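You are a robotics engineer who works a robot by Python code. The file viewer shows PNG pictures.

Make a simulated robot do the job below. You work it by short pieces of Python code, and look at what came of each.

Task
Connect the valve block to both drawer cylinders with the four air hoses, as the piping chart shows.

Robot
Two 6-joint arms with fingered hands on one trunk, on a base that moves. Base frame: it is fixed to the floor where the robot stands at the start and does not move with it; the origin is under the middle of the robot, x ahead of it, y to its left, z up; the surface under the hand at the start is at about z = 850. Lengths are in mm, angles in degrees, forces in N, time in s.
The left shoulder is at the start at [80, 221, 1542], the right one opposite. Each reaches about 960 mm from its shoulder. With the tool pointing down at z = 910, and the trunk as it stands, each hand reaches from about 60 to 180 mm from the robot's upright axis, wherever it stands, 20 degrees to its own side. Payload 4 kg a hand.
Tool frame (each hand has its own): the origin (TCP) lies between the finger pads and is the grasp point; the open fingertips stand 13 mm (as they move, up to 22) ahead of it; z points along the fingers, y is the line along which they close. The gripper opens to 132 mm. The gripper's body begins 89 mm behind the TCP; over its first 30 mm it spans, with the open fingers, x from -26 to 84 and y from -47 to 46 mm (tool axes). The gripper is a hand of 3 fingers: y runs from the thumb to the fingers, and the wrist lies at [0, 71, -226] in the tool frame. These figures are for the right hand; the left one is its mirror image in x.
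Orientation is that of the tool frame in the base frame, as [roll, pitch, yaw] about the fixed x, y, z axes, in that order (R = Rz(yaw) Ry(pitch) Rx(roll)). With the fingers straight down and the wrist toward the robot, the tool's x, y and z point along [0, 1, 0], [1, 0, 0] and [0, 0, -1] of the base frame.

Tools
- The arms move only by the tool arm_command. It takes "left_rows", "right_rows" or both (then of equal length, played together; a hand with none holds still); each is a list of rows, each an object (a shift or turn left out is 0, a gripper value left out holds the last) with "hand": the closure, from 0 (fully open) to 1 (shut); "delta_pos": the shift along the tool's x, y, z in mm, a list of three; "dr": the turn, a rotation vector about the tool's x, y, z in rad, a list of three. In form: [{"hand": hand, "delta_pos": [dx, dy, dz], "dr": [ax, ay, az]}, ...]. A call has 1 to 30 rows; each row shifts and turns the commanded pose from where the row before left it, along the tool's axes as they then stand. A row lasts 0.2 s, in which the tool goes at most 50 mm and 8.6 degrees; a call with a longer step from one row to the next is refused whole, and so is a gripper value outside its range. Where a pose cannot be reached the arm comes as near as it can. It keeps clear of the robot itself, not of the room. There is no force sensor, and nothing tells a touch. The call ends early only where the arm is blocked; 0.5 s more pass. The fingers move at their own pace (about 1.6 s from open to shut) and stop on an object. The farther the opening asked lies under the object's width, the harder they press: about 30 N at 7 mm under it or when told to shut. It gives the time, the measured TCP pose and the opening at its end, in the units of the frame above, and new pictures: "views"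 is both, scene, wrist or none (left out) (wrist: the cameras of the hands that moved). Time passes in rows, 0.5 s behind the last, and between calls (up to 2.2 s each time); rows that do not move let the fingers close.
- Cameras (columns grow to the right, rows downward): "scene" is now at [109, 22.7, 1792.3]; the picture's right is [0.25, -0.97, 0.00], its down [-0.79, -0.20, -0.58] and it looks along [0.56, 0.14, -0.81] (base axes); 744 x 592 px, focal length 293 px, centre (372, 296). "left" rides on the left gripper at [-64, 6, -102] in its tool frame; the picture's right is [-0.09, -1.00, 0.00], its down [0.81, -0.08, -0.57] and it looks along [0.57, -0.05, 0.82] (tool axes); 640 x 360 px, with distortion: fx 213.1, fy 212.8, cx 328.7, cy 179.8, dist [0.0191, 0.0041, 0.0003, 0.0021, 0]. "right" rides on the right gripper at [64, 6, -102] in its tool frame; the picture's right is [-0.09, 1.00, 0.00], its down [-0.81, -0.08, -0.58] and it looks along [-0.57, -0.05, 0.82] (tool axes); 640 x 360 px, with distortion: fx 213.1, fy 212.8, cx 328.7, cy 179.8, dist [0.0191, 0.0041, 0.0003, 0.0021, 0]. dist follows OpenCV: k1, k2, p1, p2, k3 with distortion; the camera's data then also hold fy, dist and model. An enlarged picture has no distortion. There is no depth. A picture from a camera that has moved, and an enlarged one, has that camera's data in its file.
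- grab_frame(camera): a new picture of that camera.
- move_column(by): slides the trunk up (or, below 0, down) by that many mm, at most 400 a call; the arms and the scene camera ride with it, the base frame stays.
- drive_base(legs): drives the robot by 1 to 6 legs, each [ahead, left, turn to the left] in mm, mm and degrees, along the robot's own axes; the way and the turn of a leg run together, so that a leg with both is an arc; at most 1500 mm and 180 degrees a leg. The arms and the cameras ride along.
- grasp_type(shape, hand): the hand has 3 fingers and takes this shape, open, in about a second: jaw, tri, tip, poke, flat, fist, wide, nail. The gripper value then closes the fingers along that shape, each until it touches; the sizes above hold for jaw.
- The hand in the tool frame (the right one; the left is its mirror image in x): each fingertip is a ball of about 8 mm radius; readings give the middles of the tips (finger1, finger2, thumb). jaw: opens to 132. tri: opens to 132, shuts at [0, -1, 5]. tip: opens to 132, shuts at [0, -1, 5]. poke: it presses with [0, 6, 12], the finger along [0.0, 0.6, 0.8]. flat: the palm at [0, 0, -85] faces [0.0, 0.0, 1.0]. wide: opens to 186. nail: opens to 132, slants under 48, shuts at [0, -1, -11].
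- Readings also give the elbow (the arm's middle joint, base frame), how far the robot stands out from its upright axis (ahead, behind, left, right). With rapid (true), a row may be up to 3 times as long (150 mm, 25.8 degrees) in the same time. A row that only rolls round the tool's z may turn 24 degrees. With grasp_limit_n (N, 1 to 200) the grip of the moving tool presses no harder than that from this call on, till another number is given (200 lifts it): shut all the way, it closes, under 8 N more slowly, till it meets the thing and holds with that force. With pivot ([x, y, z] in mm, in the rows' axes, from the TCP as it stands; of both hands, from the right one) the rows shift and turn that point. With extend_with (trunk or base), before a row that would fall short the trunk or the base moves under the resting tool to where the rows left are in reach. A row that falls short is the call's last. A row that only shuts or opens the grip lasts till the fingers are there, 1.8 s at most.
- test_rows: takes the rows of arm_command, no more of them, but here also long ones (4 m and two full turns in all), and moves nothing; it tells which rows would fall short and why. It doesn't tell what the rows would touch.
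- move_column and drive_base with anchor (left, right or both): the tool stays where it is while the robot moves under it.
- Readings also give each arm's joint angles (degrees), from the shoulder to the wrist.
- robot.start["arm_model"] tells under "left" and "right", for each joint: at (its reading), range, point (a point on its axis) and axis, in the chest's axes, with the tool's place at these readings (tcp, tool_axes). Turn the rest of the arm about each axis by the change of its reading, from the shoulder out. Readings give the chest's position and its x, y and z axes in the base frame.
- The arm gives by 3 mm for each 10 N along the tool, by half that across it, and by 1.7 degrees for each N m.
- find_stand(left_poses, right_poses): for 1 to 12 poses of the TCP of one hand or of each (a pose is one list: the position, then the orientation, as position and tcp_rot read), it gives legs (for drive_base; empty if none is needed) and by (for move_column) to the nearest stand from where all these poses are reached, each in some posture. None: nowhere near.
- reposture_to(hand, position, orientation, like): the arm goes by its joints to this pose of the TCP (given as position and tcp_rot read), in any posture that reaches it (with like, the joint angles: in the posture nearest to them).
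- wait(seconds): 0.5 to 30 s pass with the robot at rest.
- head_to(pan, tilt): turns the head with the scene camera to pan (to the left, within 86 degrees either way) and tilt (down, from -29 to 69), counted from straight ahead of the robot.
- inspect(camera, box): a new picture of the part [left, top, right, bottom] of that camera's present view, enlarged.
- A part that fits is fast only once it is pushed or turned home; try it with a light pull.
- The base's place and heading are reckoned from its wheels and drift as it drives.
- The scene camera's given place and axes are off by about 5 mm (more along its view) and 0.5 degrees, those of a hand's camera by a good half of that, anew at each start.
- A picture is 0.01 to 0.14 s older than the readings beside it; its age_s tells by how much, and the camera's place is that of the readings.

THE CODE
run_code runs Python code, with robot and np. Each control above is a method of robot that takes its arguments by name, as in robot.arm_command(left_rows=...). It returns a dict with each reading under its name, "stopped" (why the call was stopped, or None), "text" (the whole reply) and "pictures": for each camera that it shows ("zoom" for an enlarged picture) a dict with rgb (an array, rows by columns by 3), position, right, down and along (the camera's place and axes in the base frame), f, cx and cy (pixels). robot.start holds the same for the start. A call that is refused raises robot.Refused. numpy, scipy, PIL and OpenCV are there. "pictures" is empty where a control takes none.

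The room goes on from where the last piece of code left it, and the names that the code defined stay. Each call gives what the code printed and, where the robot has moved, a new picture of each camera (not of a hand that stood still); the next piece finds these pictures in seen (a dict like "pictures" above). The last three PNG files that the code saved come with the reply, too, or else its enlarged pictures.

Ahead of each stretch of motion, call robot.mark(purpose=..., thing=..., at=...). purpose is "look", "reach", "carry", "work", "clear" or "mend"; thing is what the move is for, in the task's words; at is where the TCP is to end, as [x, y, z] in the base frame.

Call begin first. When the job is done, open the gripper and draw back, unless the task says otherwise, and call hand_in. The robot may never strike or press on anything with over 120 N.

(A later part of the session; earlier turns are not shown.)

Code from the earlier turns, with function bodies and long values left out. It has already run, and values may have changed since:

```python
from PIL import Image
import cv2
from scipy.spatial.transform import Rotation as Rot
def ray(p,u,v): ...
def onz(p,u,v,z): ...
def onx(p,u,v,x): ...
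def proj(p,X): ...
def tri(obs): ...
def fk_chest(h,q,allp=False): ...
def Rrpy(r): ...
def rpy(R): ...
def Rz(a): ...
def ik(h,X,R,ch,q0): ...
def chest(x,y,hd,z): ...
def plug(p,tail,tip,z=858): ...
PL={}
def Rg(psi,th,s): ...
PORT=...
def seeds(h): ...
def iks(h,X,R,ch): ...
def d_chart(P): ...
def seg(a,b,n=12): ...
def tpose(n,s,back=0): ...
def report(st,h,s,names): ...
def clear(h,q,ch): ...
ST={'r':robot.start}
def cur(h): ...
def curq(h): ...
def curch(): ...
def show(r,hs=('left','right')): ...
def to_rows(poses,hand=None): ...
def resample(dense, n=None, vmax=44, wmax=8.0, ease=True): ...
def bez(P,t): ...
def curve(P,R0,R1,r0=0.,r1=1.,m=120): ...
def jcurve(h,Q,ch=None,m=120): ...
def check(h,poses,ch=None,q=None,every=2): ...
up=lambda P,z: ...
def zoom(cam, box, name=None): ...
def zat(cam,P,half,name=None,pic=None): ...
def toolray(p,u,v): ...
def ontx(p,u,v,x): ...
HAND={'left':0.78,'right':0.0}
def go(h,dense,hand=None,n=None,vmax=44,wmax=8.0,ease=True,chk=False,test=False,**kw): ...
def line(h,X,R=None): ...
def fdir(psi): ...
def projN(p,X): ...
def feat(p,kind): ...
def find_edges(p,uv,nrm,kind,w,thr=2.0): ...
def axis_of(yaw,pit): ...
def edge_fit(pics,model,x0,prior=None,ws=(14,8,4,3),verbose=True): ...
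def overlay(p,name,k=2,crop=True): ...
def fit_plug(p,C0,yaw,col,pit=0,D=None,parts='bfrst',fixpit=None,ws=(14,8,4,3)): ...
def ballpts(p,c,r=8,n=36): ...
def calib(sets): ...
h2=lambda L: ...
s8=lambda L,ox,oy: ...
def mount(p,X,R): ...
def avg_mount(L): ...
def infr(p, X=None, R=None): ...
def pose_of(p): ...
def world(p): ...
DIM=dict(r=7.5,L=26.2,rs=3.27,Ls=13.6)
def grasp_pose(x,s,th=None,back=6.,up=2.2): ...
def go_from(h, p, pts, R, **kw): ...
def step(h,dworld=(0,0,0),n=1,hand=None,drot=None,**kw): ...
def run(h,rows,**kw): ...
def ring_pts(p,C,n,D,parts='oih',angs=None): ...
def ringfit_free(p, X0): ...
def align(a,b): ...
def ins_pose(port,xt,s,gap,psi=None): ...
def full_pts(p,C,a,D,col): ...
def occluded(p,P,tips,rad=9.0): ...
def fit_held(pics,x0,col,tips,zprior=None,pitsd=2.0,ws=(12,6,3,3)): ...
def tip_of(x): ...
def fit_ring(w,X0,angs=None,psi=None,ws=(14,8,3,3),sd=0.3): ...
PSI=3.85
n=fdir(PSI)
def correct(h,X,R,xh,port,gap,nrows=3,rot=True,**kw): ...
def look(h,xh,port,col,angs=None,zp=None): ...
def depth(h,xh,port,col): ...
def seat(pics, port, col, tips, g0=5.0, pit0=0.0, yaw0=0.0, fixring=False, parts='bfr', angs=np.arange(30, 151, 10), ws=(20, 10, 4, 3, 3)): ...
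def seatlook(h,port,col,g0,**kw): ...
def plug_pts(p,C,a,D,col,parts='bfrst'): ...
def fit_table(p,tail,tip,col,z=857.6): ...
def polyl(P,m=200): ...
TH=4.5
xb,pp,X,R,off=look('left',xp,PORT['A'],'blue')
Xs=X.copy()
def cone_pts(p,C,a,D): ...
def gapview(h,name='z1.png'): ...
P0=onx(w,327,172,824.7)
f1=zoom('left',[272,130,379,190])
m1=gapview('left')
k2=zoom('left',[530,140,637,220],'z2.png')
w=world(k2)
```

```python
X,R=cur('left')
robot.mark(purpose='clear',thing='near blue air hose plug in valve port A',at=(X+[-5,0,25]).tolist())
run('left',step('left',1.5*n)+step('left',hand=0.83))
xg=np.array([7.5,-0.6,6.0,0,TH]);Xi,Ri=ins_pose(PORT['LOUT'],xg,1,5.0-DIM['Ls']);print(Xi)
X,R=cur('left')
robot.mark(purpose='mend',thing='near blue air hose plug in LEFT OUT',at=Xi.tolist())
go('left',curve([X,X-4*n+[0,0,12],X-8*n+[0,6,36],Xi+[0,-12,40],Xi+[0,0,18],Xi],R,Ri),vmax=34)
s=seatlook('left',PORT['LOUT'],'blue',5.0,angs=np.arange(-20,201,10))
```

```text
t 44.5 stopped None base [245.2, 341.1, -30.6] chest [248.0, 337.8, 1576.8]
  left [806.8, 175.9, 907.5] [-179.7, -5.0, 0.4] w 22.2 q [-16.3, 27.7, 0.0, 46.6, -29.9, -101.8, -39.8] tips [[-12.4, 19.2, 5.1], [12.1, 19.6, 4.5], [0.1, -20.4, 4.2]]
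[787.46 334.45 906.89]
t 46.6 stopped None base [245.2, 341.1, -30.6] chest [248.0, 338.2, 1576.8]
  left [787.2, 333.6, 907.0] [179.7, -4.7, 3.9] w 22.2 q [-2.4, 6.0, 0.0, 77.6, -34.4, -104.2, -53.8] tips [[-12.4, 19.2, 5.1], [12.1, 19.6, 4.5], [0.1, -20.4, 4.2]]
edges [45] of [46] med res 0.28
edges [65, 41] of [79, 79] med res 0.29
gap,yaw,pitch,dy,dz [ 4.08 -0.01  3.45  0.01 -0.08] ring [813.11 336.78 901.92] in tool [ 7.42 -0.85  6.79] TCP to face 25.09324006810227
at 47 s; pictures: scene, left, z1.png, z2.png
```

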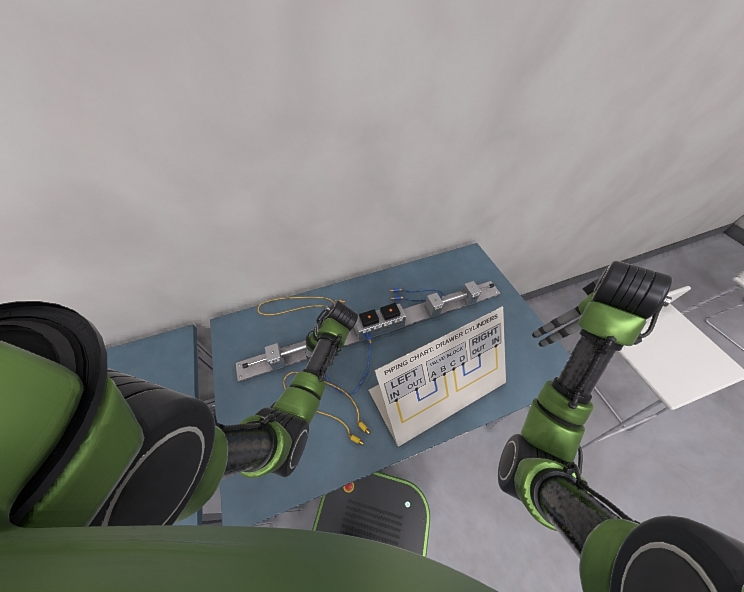

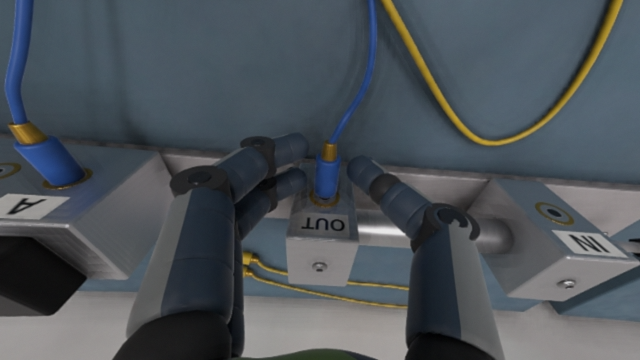

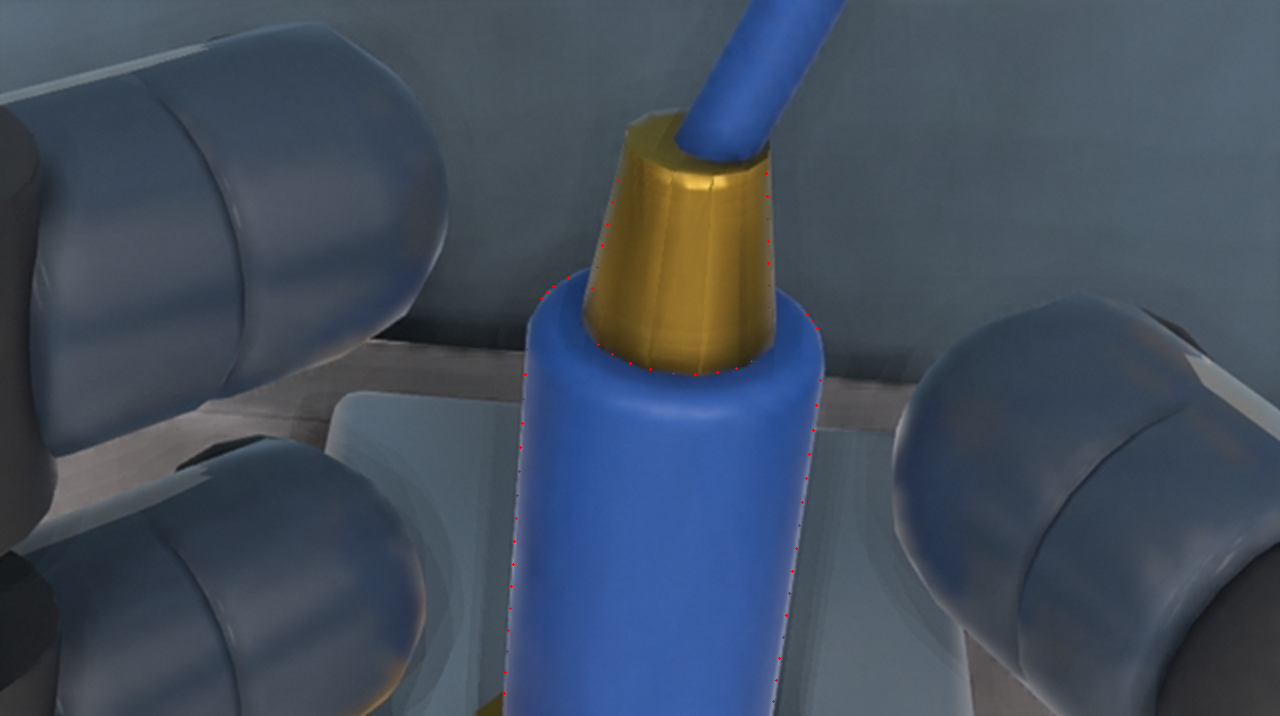

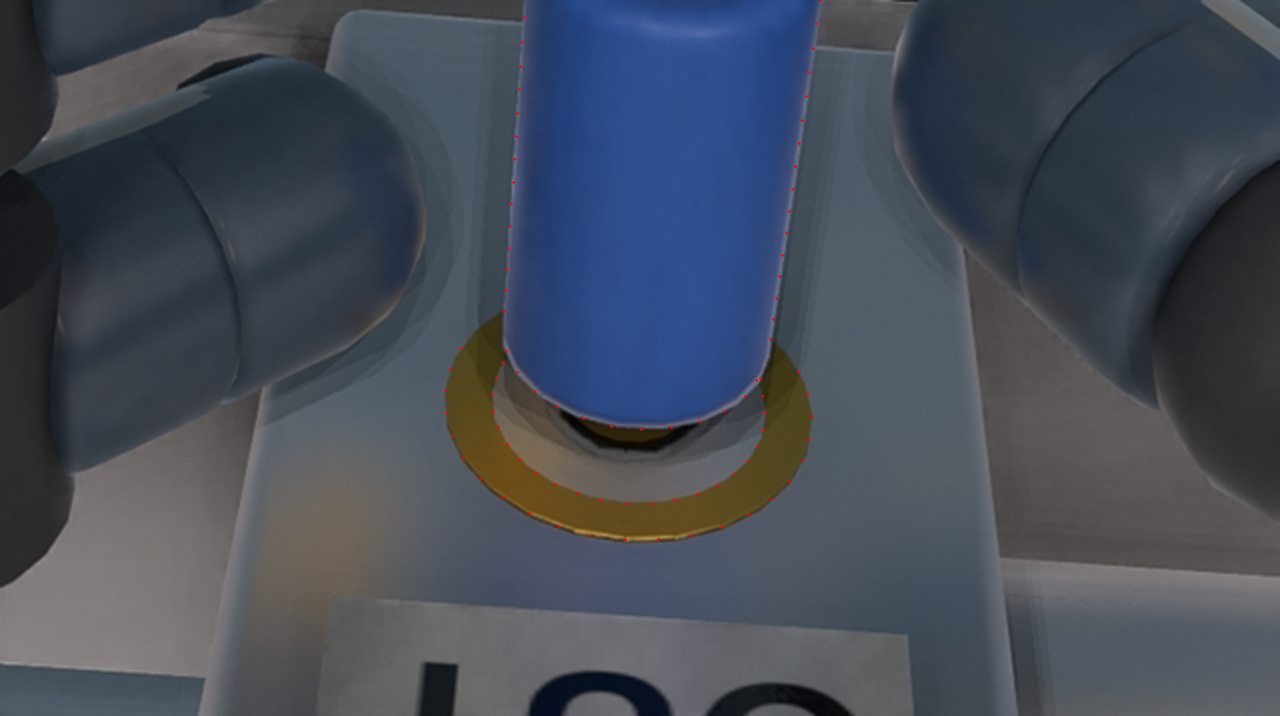

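```python
Xs=pose_of(zoom('left',[272,143,379,203]))[0]
robot.mark(purpose='work',thing='near blue air hose plug into LEFT OUT',at=(Xs+5*n).tolist())
run('left',step('left',hand=1.0)+step('left',12*n,n=4))
m1=gapview('left');print('moved',(pose_of(m1)[0]-Xs)@n,'of',12)
```

```text
t 48.6 stopped None base [245.0, 341.1, -30.6] chest [244.7, 339.2, 1576.9]
  left [792.7, 336.2, 906.9] [180.0, -3.8, 3.8] w 8.1 q [-1.6, 7.6, 0.0, 75.5, -34.5, -104.0, -54.8] tips [[-12.0, 11.1, 5.2], [12.2, 13.4, 5.6], [0.8, -11.4, 3.4]]
moved 5.6545145011070135 of 12
at 49 s; pictures: scene, left, z1.png
```

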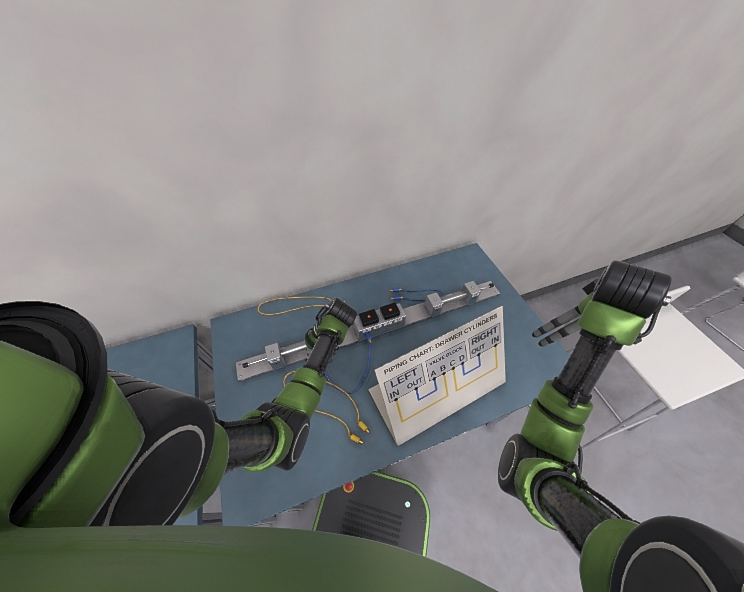

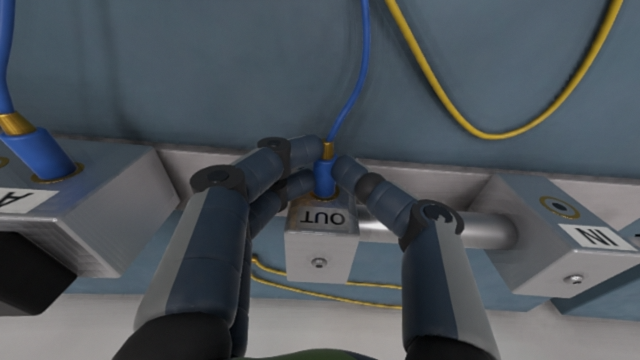

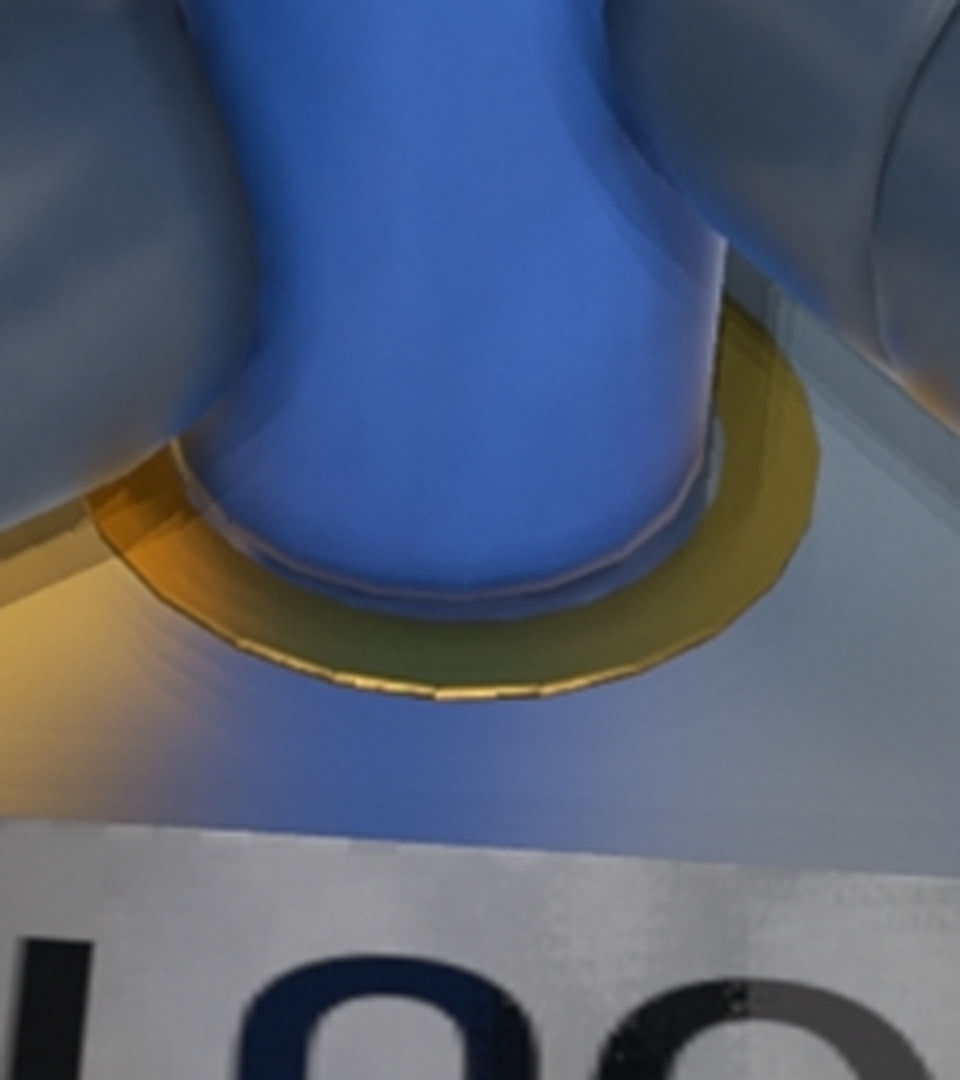

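```python
run('left',step('left',-8.2*n,n=3))
m1=gapview('left');print('moved',(pose_of(m1)[0]-Xs)@n,'of',12-8.2)
s1=zoom('scene',[270,335,410,455],'z2.png');s2=zoom('scene',[335,412,385,452],'z3.png')
```

```text
t 49.4 stopped None base [245.5, 341.2, -30.6] chest [248.9, 340.0, 1577.8]
  left [793.4, 335.1, 907.4] [179.9, -4.3, 4.0] w 8.0 q [-2.0, 6.8, 0.0, 76.7, -34.6, -104.1, -54.3] tips [[-12.0, 11.1, 5.2], [12.2, 13.4, 5.6], [0.8, -11.4, 3.4]]
moved 5.652228767484713 of 3.8000000000000007
at 49 s; pictures: scene, z1.png, z2.png, z3.png
```

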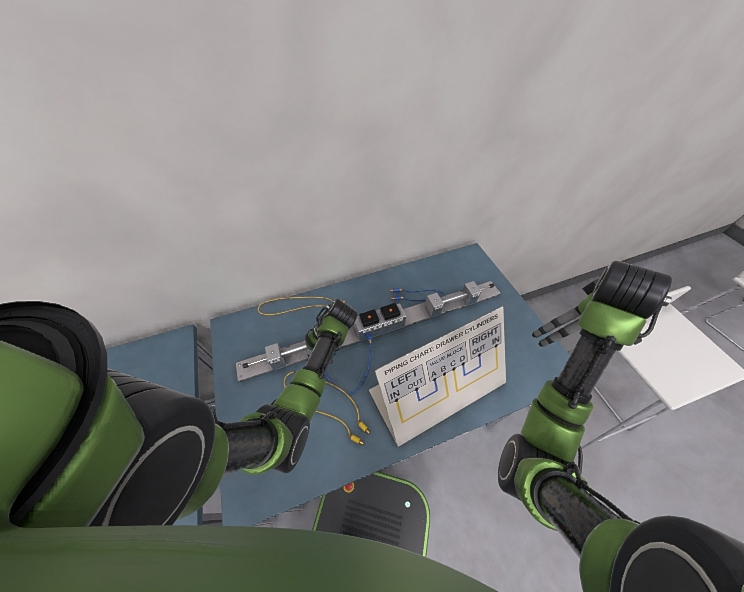

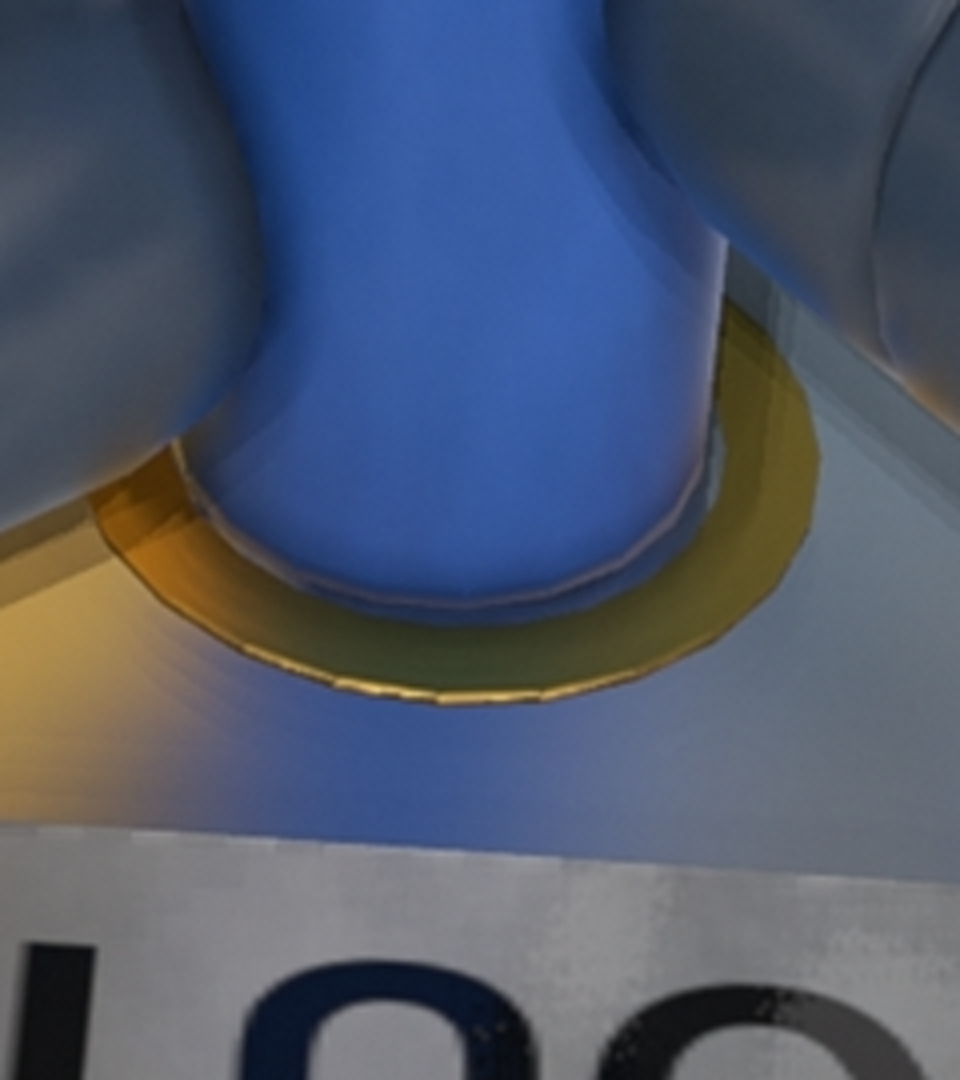

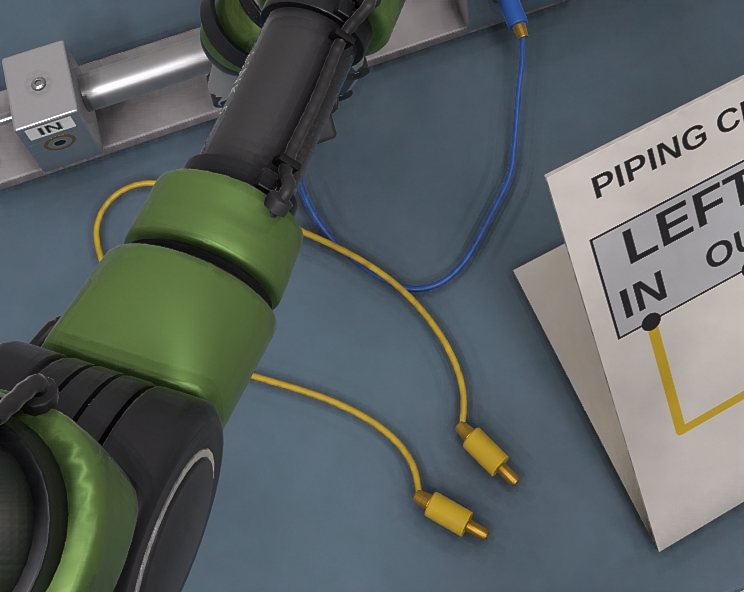

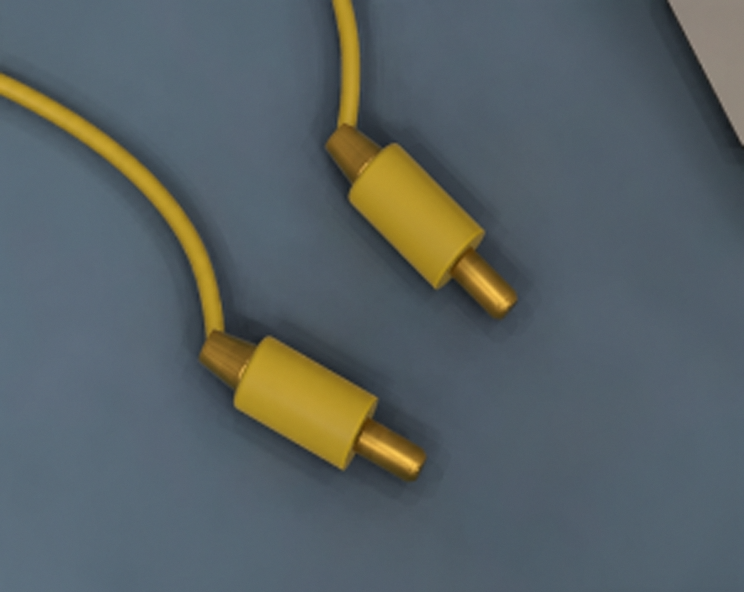

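```python
print('scene check LIN',onz(s1,60,143,901.5),PORT['LIN'])
PL['yA']=plug(s2,(208,348),(418,466),857.6);PL['yB']=plug(s2,(339,138),(508,308),857.6);print(PL['yA'],PL['yB'])
for nm in ('yA','yB'):
    for th in (4.5,0):
        Xg,Rgr=grasp_pose(np.r_[PL[nm][0],PL[nm][1]],1,th=th)
        for c in (-160,150):
            q,e=ik('left',Xg,Rgr,curch(),[-22,-34,0,106,1,-31,c]);print(nm,th,q,round(e,1),clear('left',q,curch()))
```

```text
scene check LIN [807.43 501.46 901.5 ] [803.2 496.6 901.5]
(array([519.75, 304.73, 857.6 ]), np.float64(-132.85347720205476), np.float64(48.71885409278945)) (array([547.51, 273.78, 857.6 ]), np.float64(-148.8230023540133), np.float64(48.73510236705531))
yA 4.5 [ -32.97  -33.32    0.    102.85  -18.79  -31.75 -144.93] 0.0 ('fing', 60, array([ 347.,  646., 1244.]))
yA 4.5 [-16.09 -34.18   0.   102.24  16.29 -27.7  172.  ] 26.5 ('fing', 77, array([ 301.,  620., 1247.]))
yA 0 [ -39.89  -32.36    0.    102.57  -29.29  -37.29 -134.  ] 0.0 ('fing', 53, array([ 368.,  649., 1241.]))
yA 0 [-16.74 -34.21   0.   102.42  13.85 -27.67 172.  ] 37.7 ('fing', 77, array([ 303.,  622., 1247.]))
yB 4.5 [ -30.36  -27.51    0.     99.94   -3.88  -32.13 -172.  ] 16.8 ('hand', 22, array([ 357.,  612., 1228.]))
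yB 4.5 [-22.65 -27.11   0.    99.73  12.94 -33.62 167.86] 0.0 ('hand', 29, array([ 342.,  599., 1227.]))
yB 0 [ -31.36  -27.34    0.     99.92   -6.49  -32.67 -172.  ] 6.3 ('hand', 21, array([ 359.,  612., 1228.]))
yB 0 [-25.3  -27.35   0.    99.9    6.9  -32.65 172.  ] 6.9 ('hand', 27, array([ 347.,  604., 1228.]))
at 49 s; pictures: none, as the robot has not moved
```

```python
x3=np.r_[PL['yA'][0]+[-4,-5,0],PL['yA'][1],0]
Xg,Rgr=grasp_pose(x3,1);Xh=Xg+[0,0,70];X,R=cur('left')
dense=curve([X,X-4*n+[0,0,14],X-10*n+[0,4,48],[660,385,975],Xh+[15,15,20],Xh],R,Rgr,r0=0.2,r1=0.95)
rows=go('left',dense,chk=True,test=True)
```

```text
0 [793. 335. 907.] [-2, 8, 0, 75, -34, -104, -54] e 0.0 ('fore', 90)
2 [787. 336. 935.] [-2, 5, 0, 83, -36, -106, -60] e 0.0 ('fore', 92)
4 [782. 339. 946.] [-3, 1, 0, 90, -39, -99, -74] e 0.0 ('fore', 91)
6 [763. 346. 956.] [-4, -5, 0, 98, -40, -90, -87] e 0.0 ('wr', 79)
8 [730. 359. 964.] [-4, -13, 0, 107, -38, -81, -100] e 0.0 ('wr', 76)
10 [687. 370. 969.] [-5, -22, 0, 115, -34, -71, -111] e 0.0 ('wr', 93)
12 [644. 369. 970.] [-8, -30, 0, 120, -30, -62, -121] e 0.0 ('hand', 110)
14 [601. 354. 965.] [-15, -35, 0, 121, -27, -55, -128] e 0.0 ('hand', 99)
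16 [563. 334. 957.] [-25, -37, 0, 121, -24, -50, -133] e 0.0 ('hand', 82)
18 [535. 317. 947.] [-30, -38, 0, 119, -18, -44, -145] e 0.0 ('fing', 57)
20 [520. 305. 934.] [-35, -37, 0, 117, -17, -42, -147] e 0.0 ('fing', 42)
20 every row is in reach
left fingertips at the last pose, as now bent (base frame): [[517.0, 319.0, 927.0], [500.0, 303.0, 929.0], [526.0, 296.0, 930.0]]
at 49 s; pictures: scene
```

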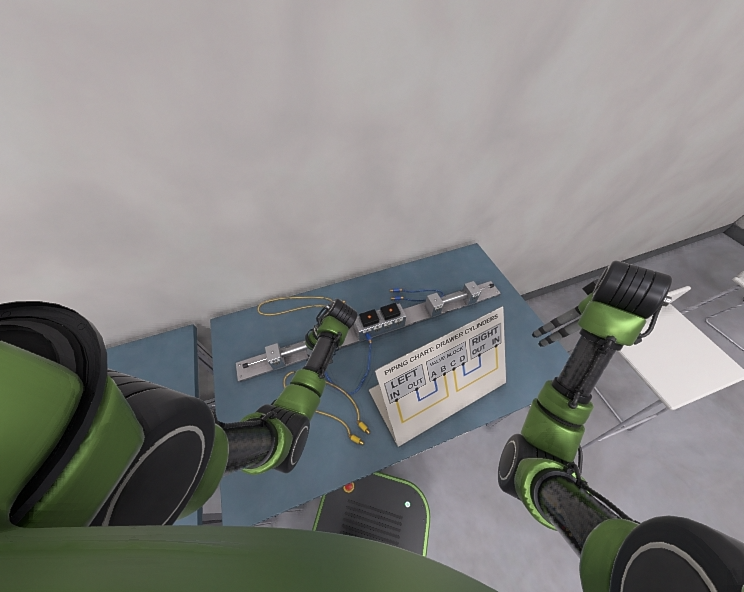

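```python
robot.mark(purpose='clear',thing='near blue air hose plug in LEFT OUT',at=(X+[-5,0,25]).tolist())
run('left',step('left',1.8*n)+step('left',hand=0.825))
robot.mark(purpose='reach',thing='near yellow air hose plug',at=Xh.tolist())
X,R=cur('left')
go('left',curve([X,X-4*n+[0,0,14],X-10*n+[0,4,48],[660,385,975],Xh+[15,15,20],Xh],R,Rgr,r0=0.2,r1=0.95))
i1=zat('left',x3[:3],70,'z1.png');i2=zat('scene',PORT['LOUT']+[-60,0,0],75,'z2.png')
```

```text
t 50.7 stopped None base [245.1, 341.1, -30.6] chest [246.9, 339.8, 1576.7]
  left [793.2, 334.4, 908.1] [179.8, -4.5, 3.8] w 24.6 q [-2.0, 6.9, 0.0, 76.7, -34.6, -104.1, -54.3] tips [[-12.1, 20.3, 5.5], [11.4, 19.5, 4.8], [0.8, -20.9, 3.7]]
t 56.0 stopped None base [245.2, 341.1, -30.6] chest [246.9, 340.3, 1578.0]
  left [520.8, 304.5, 932.6] [-179.9, -4.5, -132.6] w 24.2 q [-36.4, -36.9, 0.0, 116.8, -18.3, -42.6, -144.5] tips [[-12.1, 20.3, 5.5], [11.4, 19.5, 4.8], [0.8, -20.9, 3.7]]
at 56 s; pictures: scene, left, z1.png, z2.png
```

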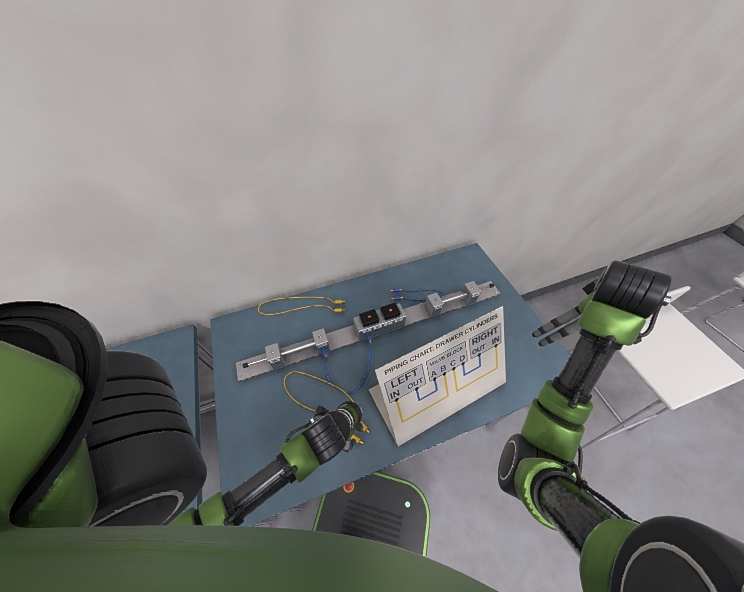

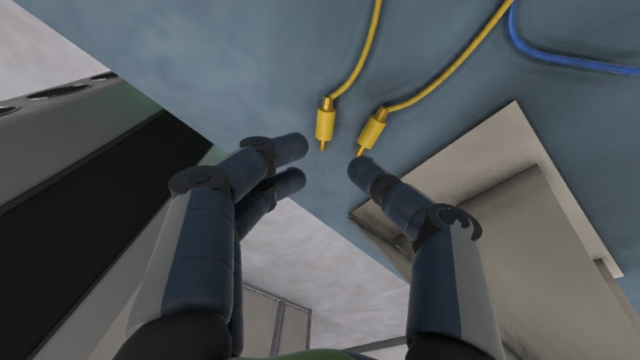

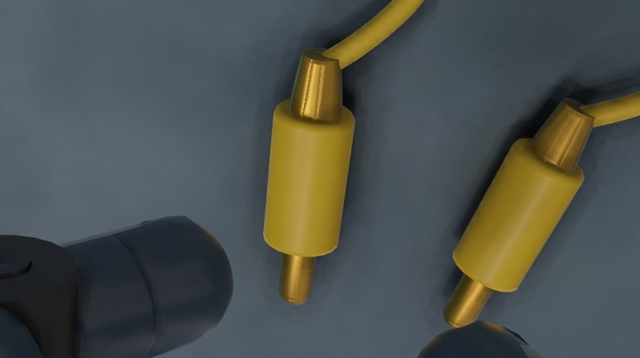

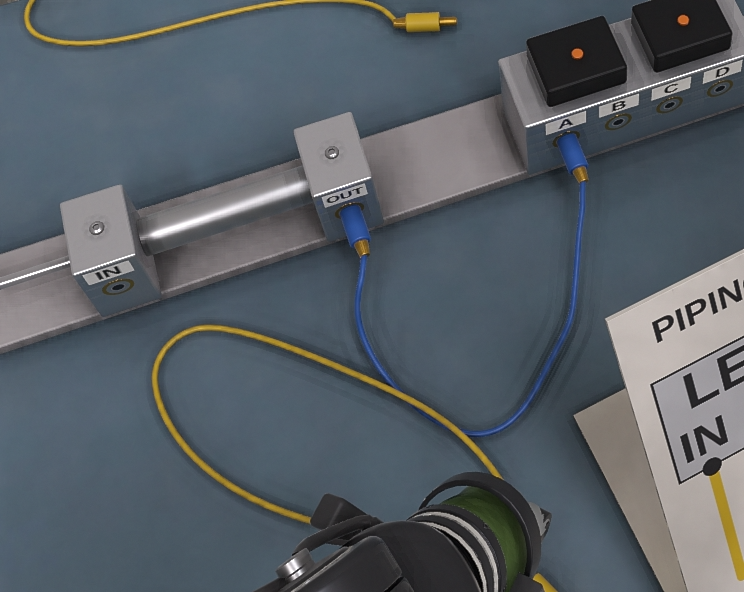

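```python
ZP=859.0
def pick(h,p,tail,tip,col,s,thing,back=6.5,dyaw=0,zg=865.3,close=True):
    x=fit_table(p,tail,tip,col,z=ZP);print('plug',x)
    xx=x.copy();xx[3]+=dyaw
    Xg,Rgr=grasp_pose(xx,s,back=back);Xg[2]=zg
    X0,R0=pose_of(p);robot.mark(purpose='reach',thing=thing,at=Xg.tolist())
    P=resample(curve([X0,Xg+[0,0,0.55*(X0[2]-zg)],Xg+[0,0,15],Xg],R0,Rgr,r1=0.7),vmax=24)
    rows=to_rows(P)
    if close: rows+=[{'delta_pos':[0,0,0],'dr':[0,0,0]},{'hand':1.0,'delta_pos':[0,0,0],'dr':[0,0,0]}];HAND[h]=1.0
    run(h,rows)
    dx=0 if h=='left' else 6
    j2=zoom(h,[272+dx,143,379+dx,210]);X,R=pose_of(j2);c=R.T@(x[:3]-X);a=R.T@fdir(xx[3]);print('expected',c)
    x0=np.r_[c,np.degrees(np.arctan2(a[1],a[0])),np.degrees(np.arcsin(a[2]))]
    xa,ts=fit_held([j2],x0,col,ST['r'][h+'_fingertips'],ws=(20,10,4,3));print(xa,tip_of(xa));overlay(ts[0],'z1.png');return xa
xa=pick('left',i1,(320,58),(293,300),'yel',1,'near yellow air hose plug')
```

```text
edges [79] of [79] med res 0.04
plug [ 516.45  302.28  859.   -134.01    0.  ]
t 58.8 stopped None base [245.2, 341.1, -30.6] chest [246.9, 340.2, 1577.9]
  left [519.7, 306.7, 865.2] [179.9, -4.5, -134.0] w 10.3 q [-34.9, -33.5, 0.0, 103.4, -19.7, -32.3, -143.6] tips [[-11.5, 11.4, 5.1], [12.1, 13.3, 4.2], [0.4, -9.5, 2.0]]
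expected [ 6.03 -1.41  6.82]
edges [49] of [50] med res 0.25
[ 6.71  1.47  5.99 -1.03  3.88] [33.15  1.    7.78]
at 59 s; pictures: scene, left, z1.png
```

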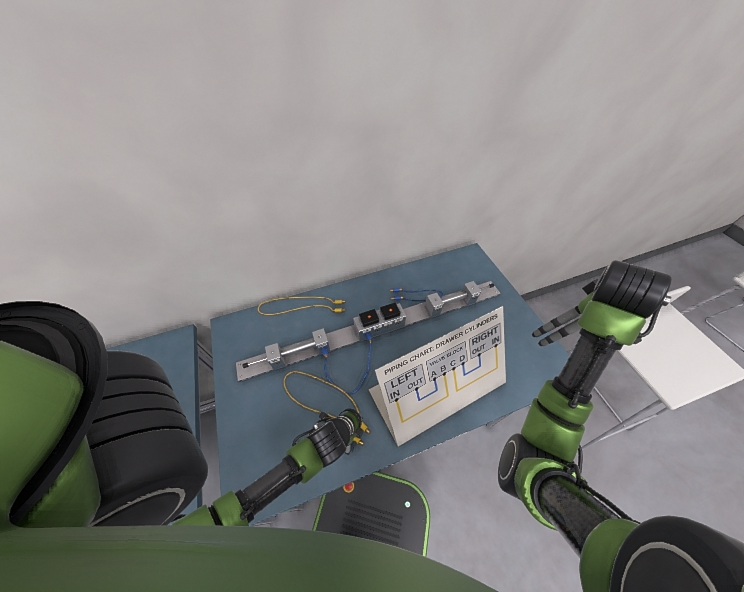

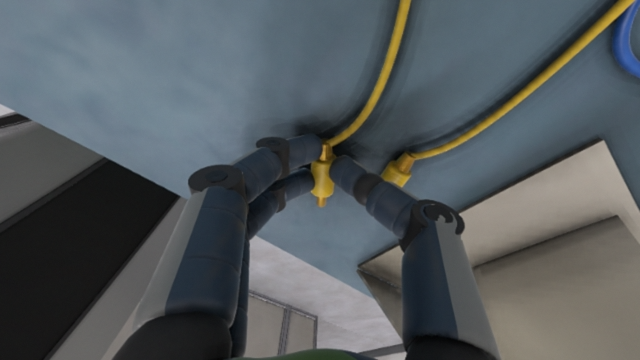

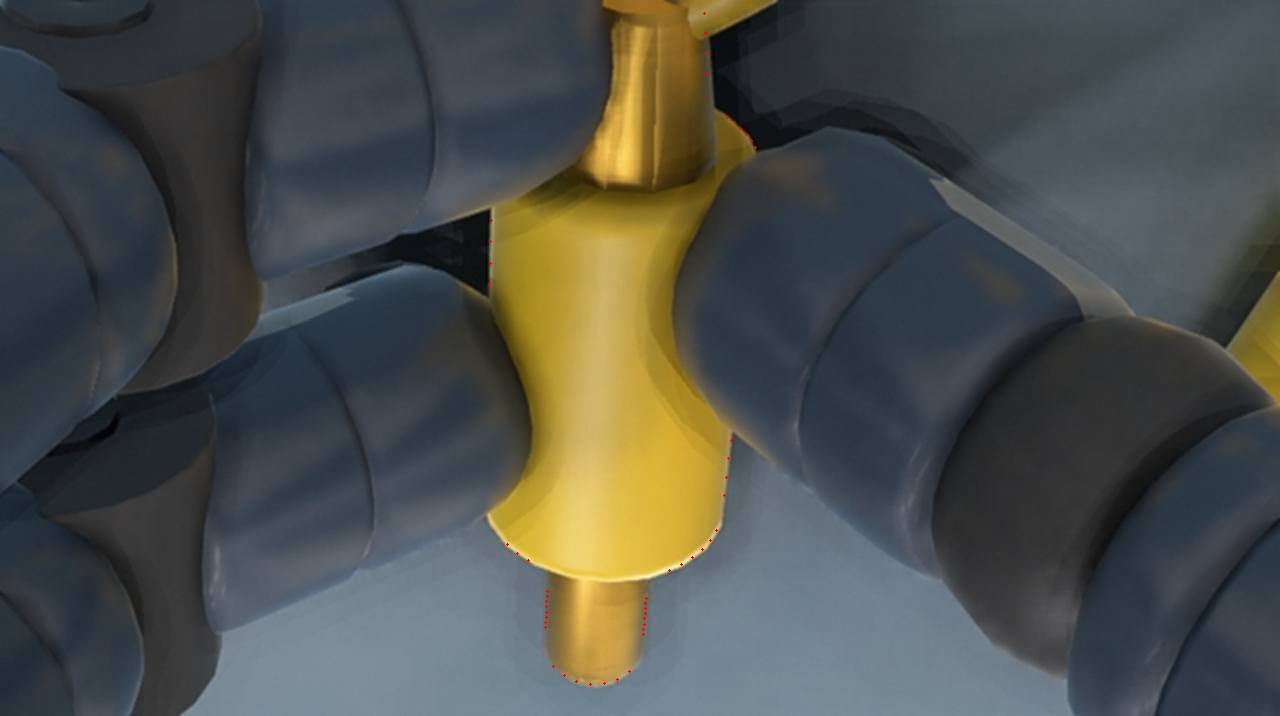

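```python
xp=xa+[0,0,0.5,0,0.5]
Xi,Ri=ins_pose(PORT['LIN'],xp,1,7);X,R=cur('left')
robot.mark(purpose='carry',thing='near yellow air hose plug to LEFT IN',at=Xi.tolist())
dense=curve([X,X+[0,6,70],[560,420,1000],[670,500,985],Xi-28*n+[0,0,6],Xi],R,Ri,r0=0.08,r1=0.88)
rows=go('left',dense,chk=True,test=True)
```

```text
0 [520. 307. 865.] [-34, -33, 0, 103, -18, -32, -146] e 0.0 ('fing', 55)
2 [522. 317. 910.] [-32, -37, 0, 113, -15, -37, -150] e 0.0 ('fing', 57)
4 [530. 340. 946.] [-32, -41, 0, 120, -26, -47, -130] e 0.0 ('fing', 86)
6 [543. 375. 972.] [-26, -44, 0, 126, -31, -53, -121] e 0.0 ('hand', 128)
8 [565. 411. 988.] [-13, -45, 0, 129, -31, -56, -120] e 0.0 ('hand', 159)
10 [595. 444. 994.] [3, -43, 0, 129, -30, -59, -121] e 0.0 ('hand', 187)
12 [633. 472. 989.] [14, -36, 0, 126, -32, -64, -119] e 0.0 ('wr', 188)
14 [667. 490. 976.] [18, -29, 0, 120, -35, -71, -109] e 0.0 ('wr', 180)
16 [696. 497. 956.] [18, -22, 0, 113, -39, -80, -96] e 0.0 ('wr', 170)
18 [719. 495. 932.] [18, -16, 0, 103, -40, -88, -82] e 0.0 ('wr', 165)
20 [748. 495. 912.] [19, -9, 0, 94, -39, -93, -73] e 0.0 ('wr', 177)
21 [763. 495. 907.] [19, -6, 0, 91, -40, -92, -73] e 0.0 ('wr', 185)
21 every row is in reach
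left fingertips at the last pose, as now bent (base frame): [[753.0, 483.0, 903.0], [777.0, 481.0, 905.0], [763.0, 504.0, 907.0]]
at 59 s; pictures: scene
```

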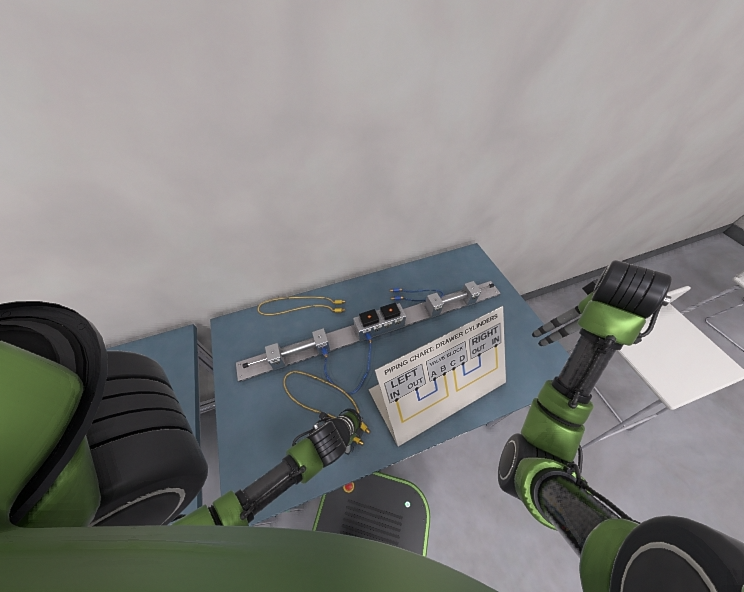

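```python
Xi,Ri=ins_pose(PORT['LIN'],xp,1,9)
dense=curve([X,X+[0,6,70],[550,420,1000],[655,500,985],Xi-30*n+[0,0,6],Xi],R,Ri,r0=0.08,r1=0.88)
go('left',dense)
xb,pp,X,R,off=look('left',xp,PORT['LIN'],'yel')
s1=zoom('scene',[215,325,400,470],'z3.png')
```

```text
t 63.6 stopped None base [245.2, 341.1, -30.6] chest [247.5, 339.2, 1577.1]
  left [761.1, 493.7, 909.1] [-179.8, -4.4, 2.5] w 9.6 q [18.7, -7.5, 0.0, 92.9, -39.8, -92.2, -73.0] tips [[-12.4, 11.5, 4.0], [11.9, 15.3, 5.0], [-0.3, -10.2, 2.0]]
edges [45, 39] of [53, 53] med res 0.3
edges [58] of [58] med res 0.26
held [ 7.15  1.41  7.58 -1.48  2.68] tip [33.62  0.73  8.82]
ring [801.06 495.95 901.65   3.85  -0.08] 29
port - tip (ahead,left,up) [ 5.19  1.01 -1.66] axis yaw,pitch 0.1022293223953965 1.8569135456409496
at 64 s; pictures: scene, left, z2.png, z1.png, z3.png
```

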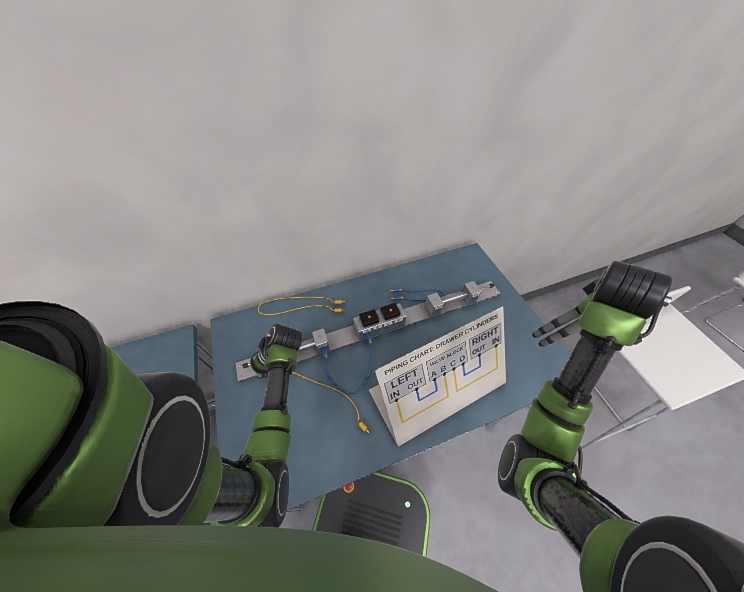

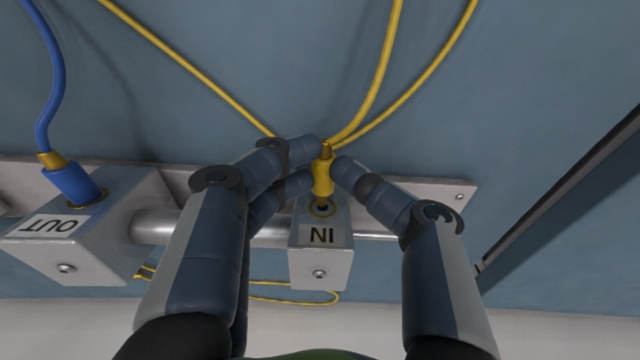

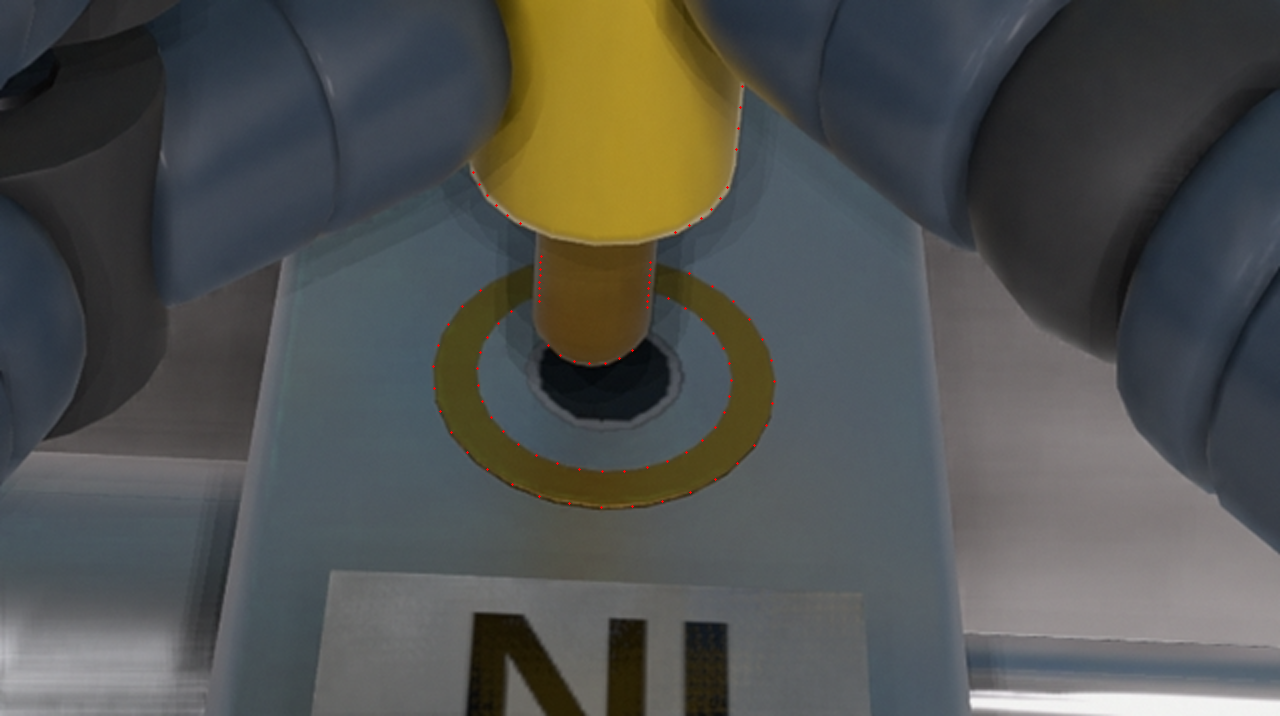

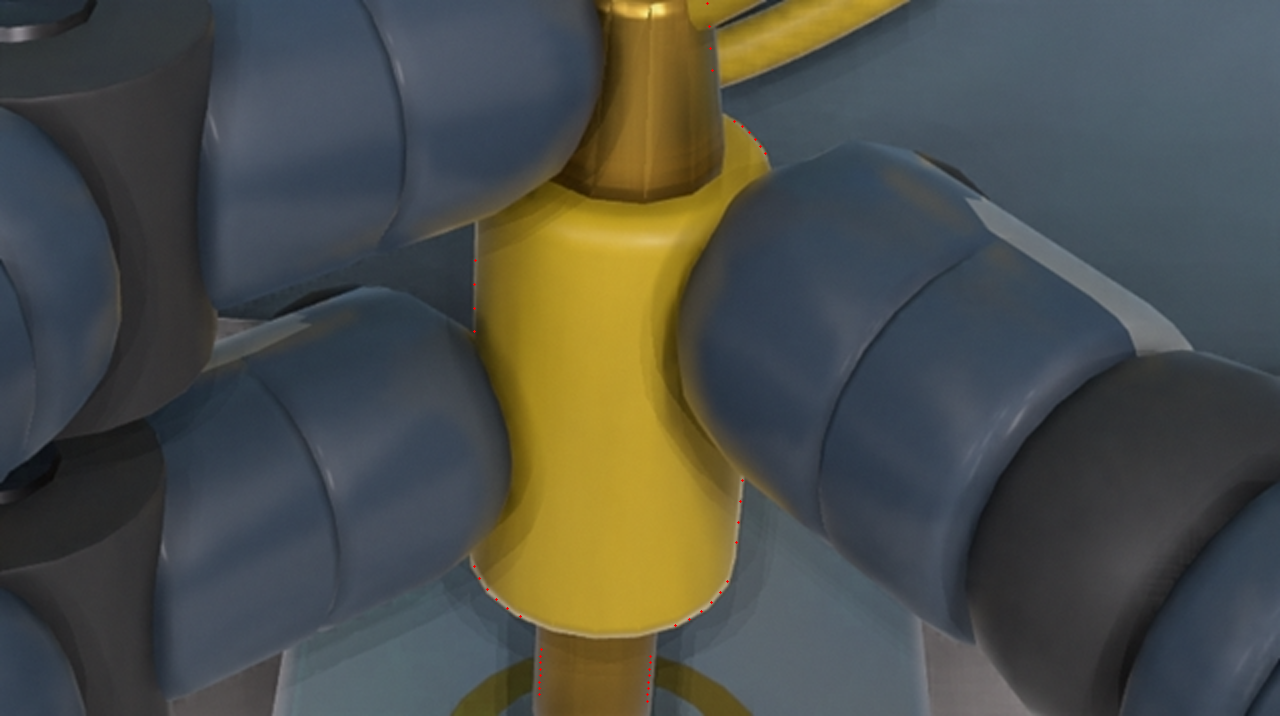

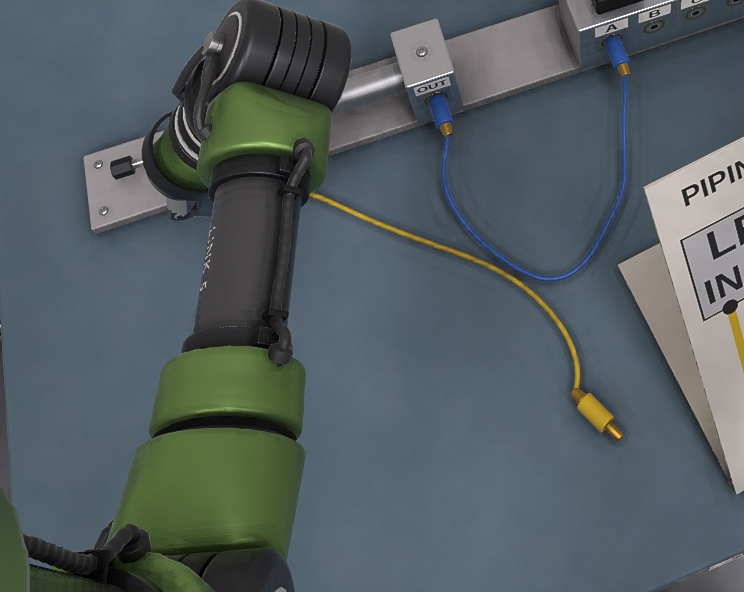

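```python
def enter(h,xh,off,port,col,thing,dz=0.4,dpit=0.,dyaw=0.,into=3.5):
    n=fdir(PSI);lat=np.array([-n[1],n[0],0]);X,R=pose_of(zoom(h,[272,143,379,203]))
    robot.mark(purpose='work',thing=thing,at=(X+(off[0]+13.6)*n).tolist())
    dR=Rot.from_rotvec(np.radians(dpit)*lat+np.radians(dyaw)*np.array([0,0,1.])).as_matrix();R1=dR@R
    t=tip_of(xh);X1=X+R@t-R1@t+lat*off[1]+[0,0,off[2]+dz]
    a1=max(off[0]-2.5,0);a2=off[0]+into
    P=[(X,R),(X1+n*a1*0.7,R1),(X1+n*(a1+0.35*(a2-a1)),R1),(X1+n*a2,R1)]
    run(h,to_rows(P));p=gapview(h);print('moved',(pose_of(p)[0]-X1)@n,'of',a2);return X1+n*a2
def home(h,Xs,push=17.,pull=8.3):
    n=fdir(PSI);run(h,step(h,push*n,n=5));p=gapview(h,'z1.png');m=(pose_of(p)[0]-Xs)@n;print('moved',m,'of',push);return m
Xs=enter('left',xb,off,pp,'yel','near yellow air hose plug into LEFT IN',dpit=1.0)
```

```text
t 64.7 stopped None base [245.2, 341.1, -30.6] chest [247.1, 339.1, 1577.1]
  left [769.8, 494.4, 908.0] [-180.0, -3.3, 2.4] w 9.6 q [19.4, -5.5, 0.0, 90.6, -39.5, -92.4, -74.2] tips [[-12.6, 10.7, 4.4], [12.0, 14.9, 5.0], [-0.1, -11.0, 2.8]]
moved 8.574953359114204 of 8.686769623630166
at 65 s; pictures: scene, left, z1.png
```

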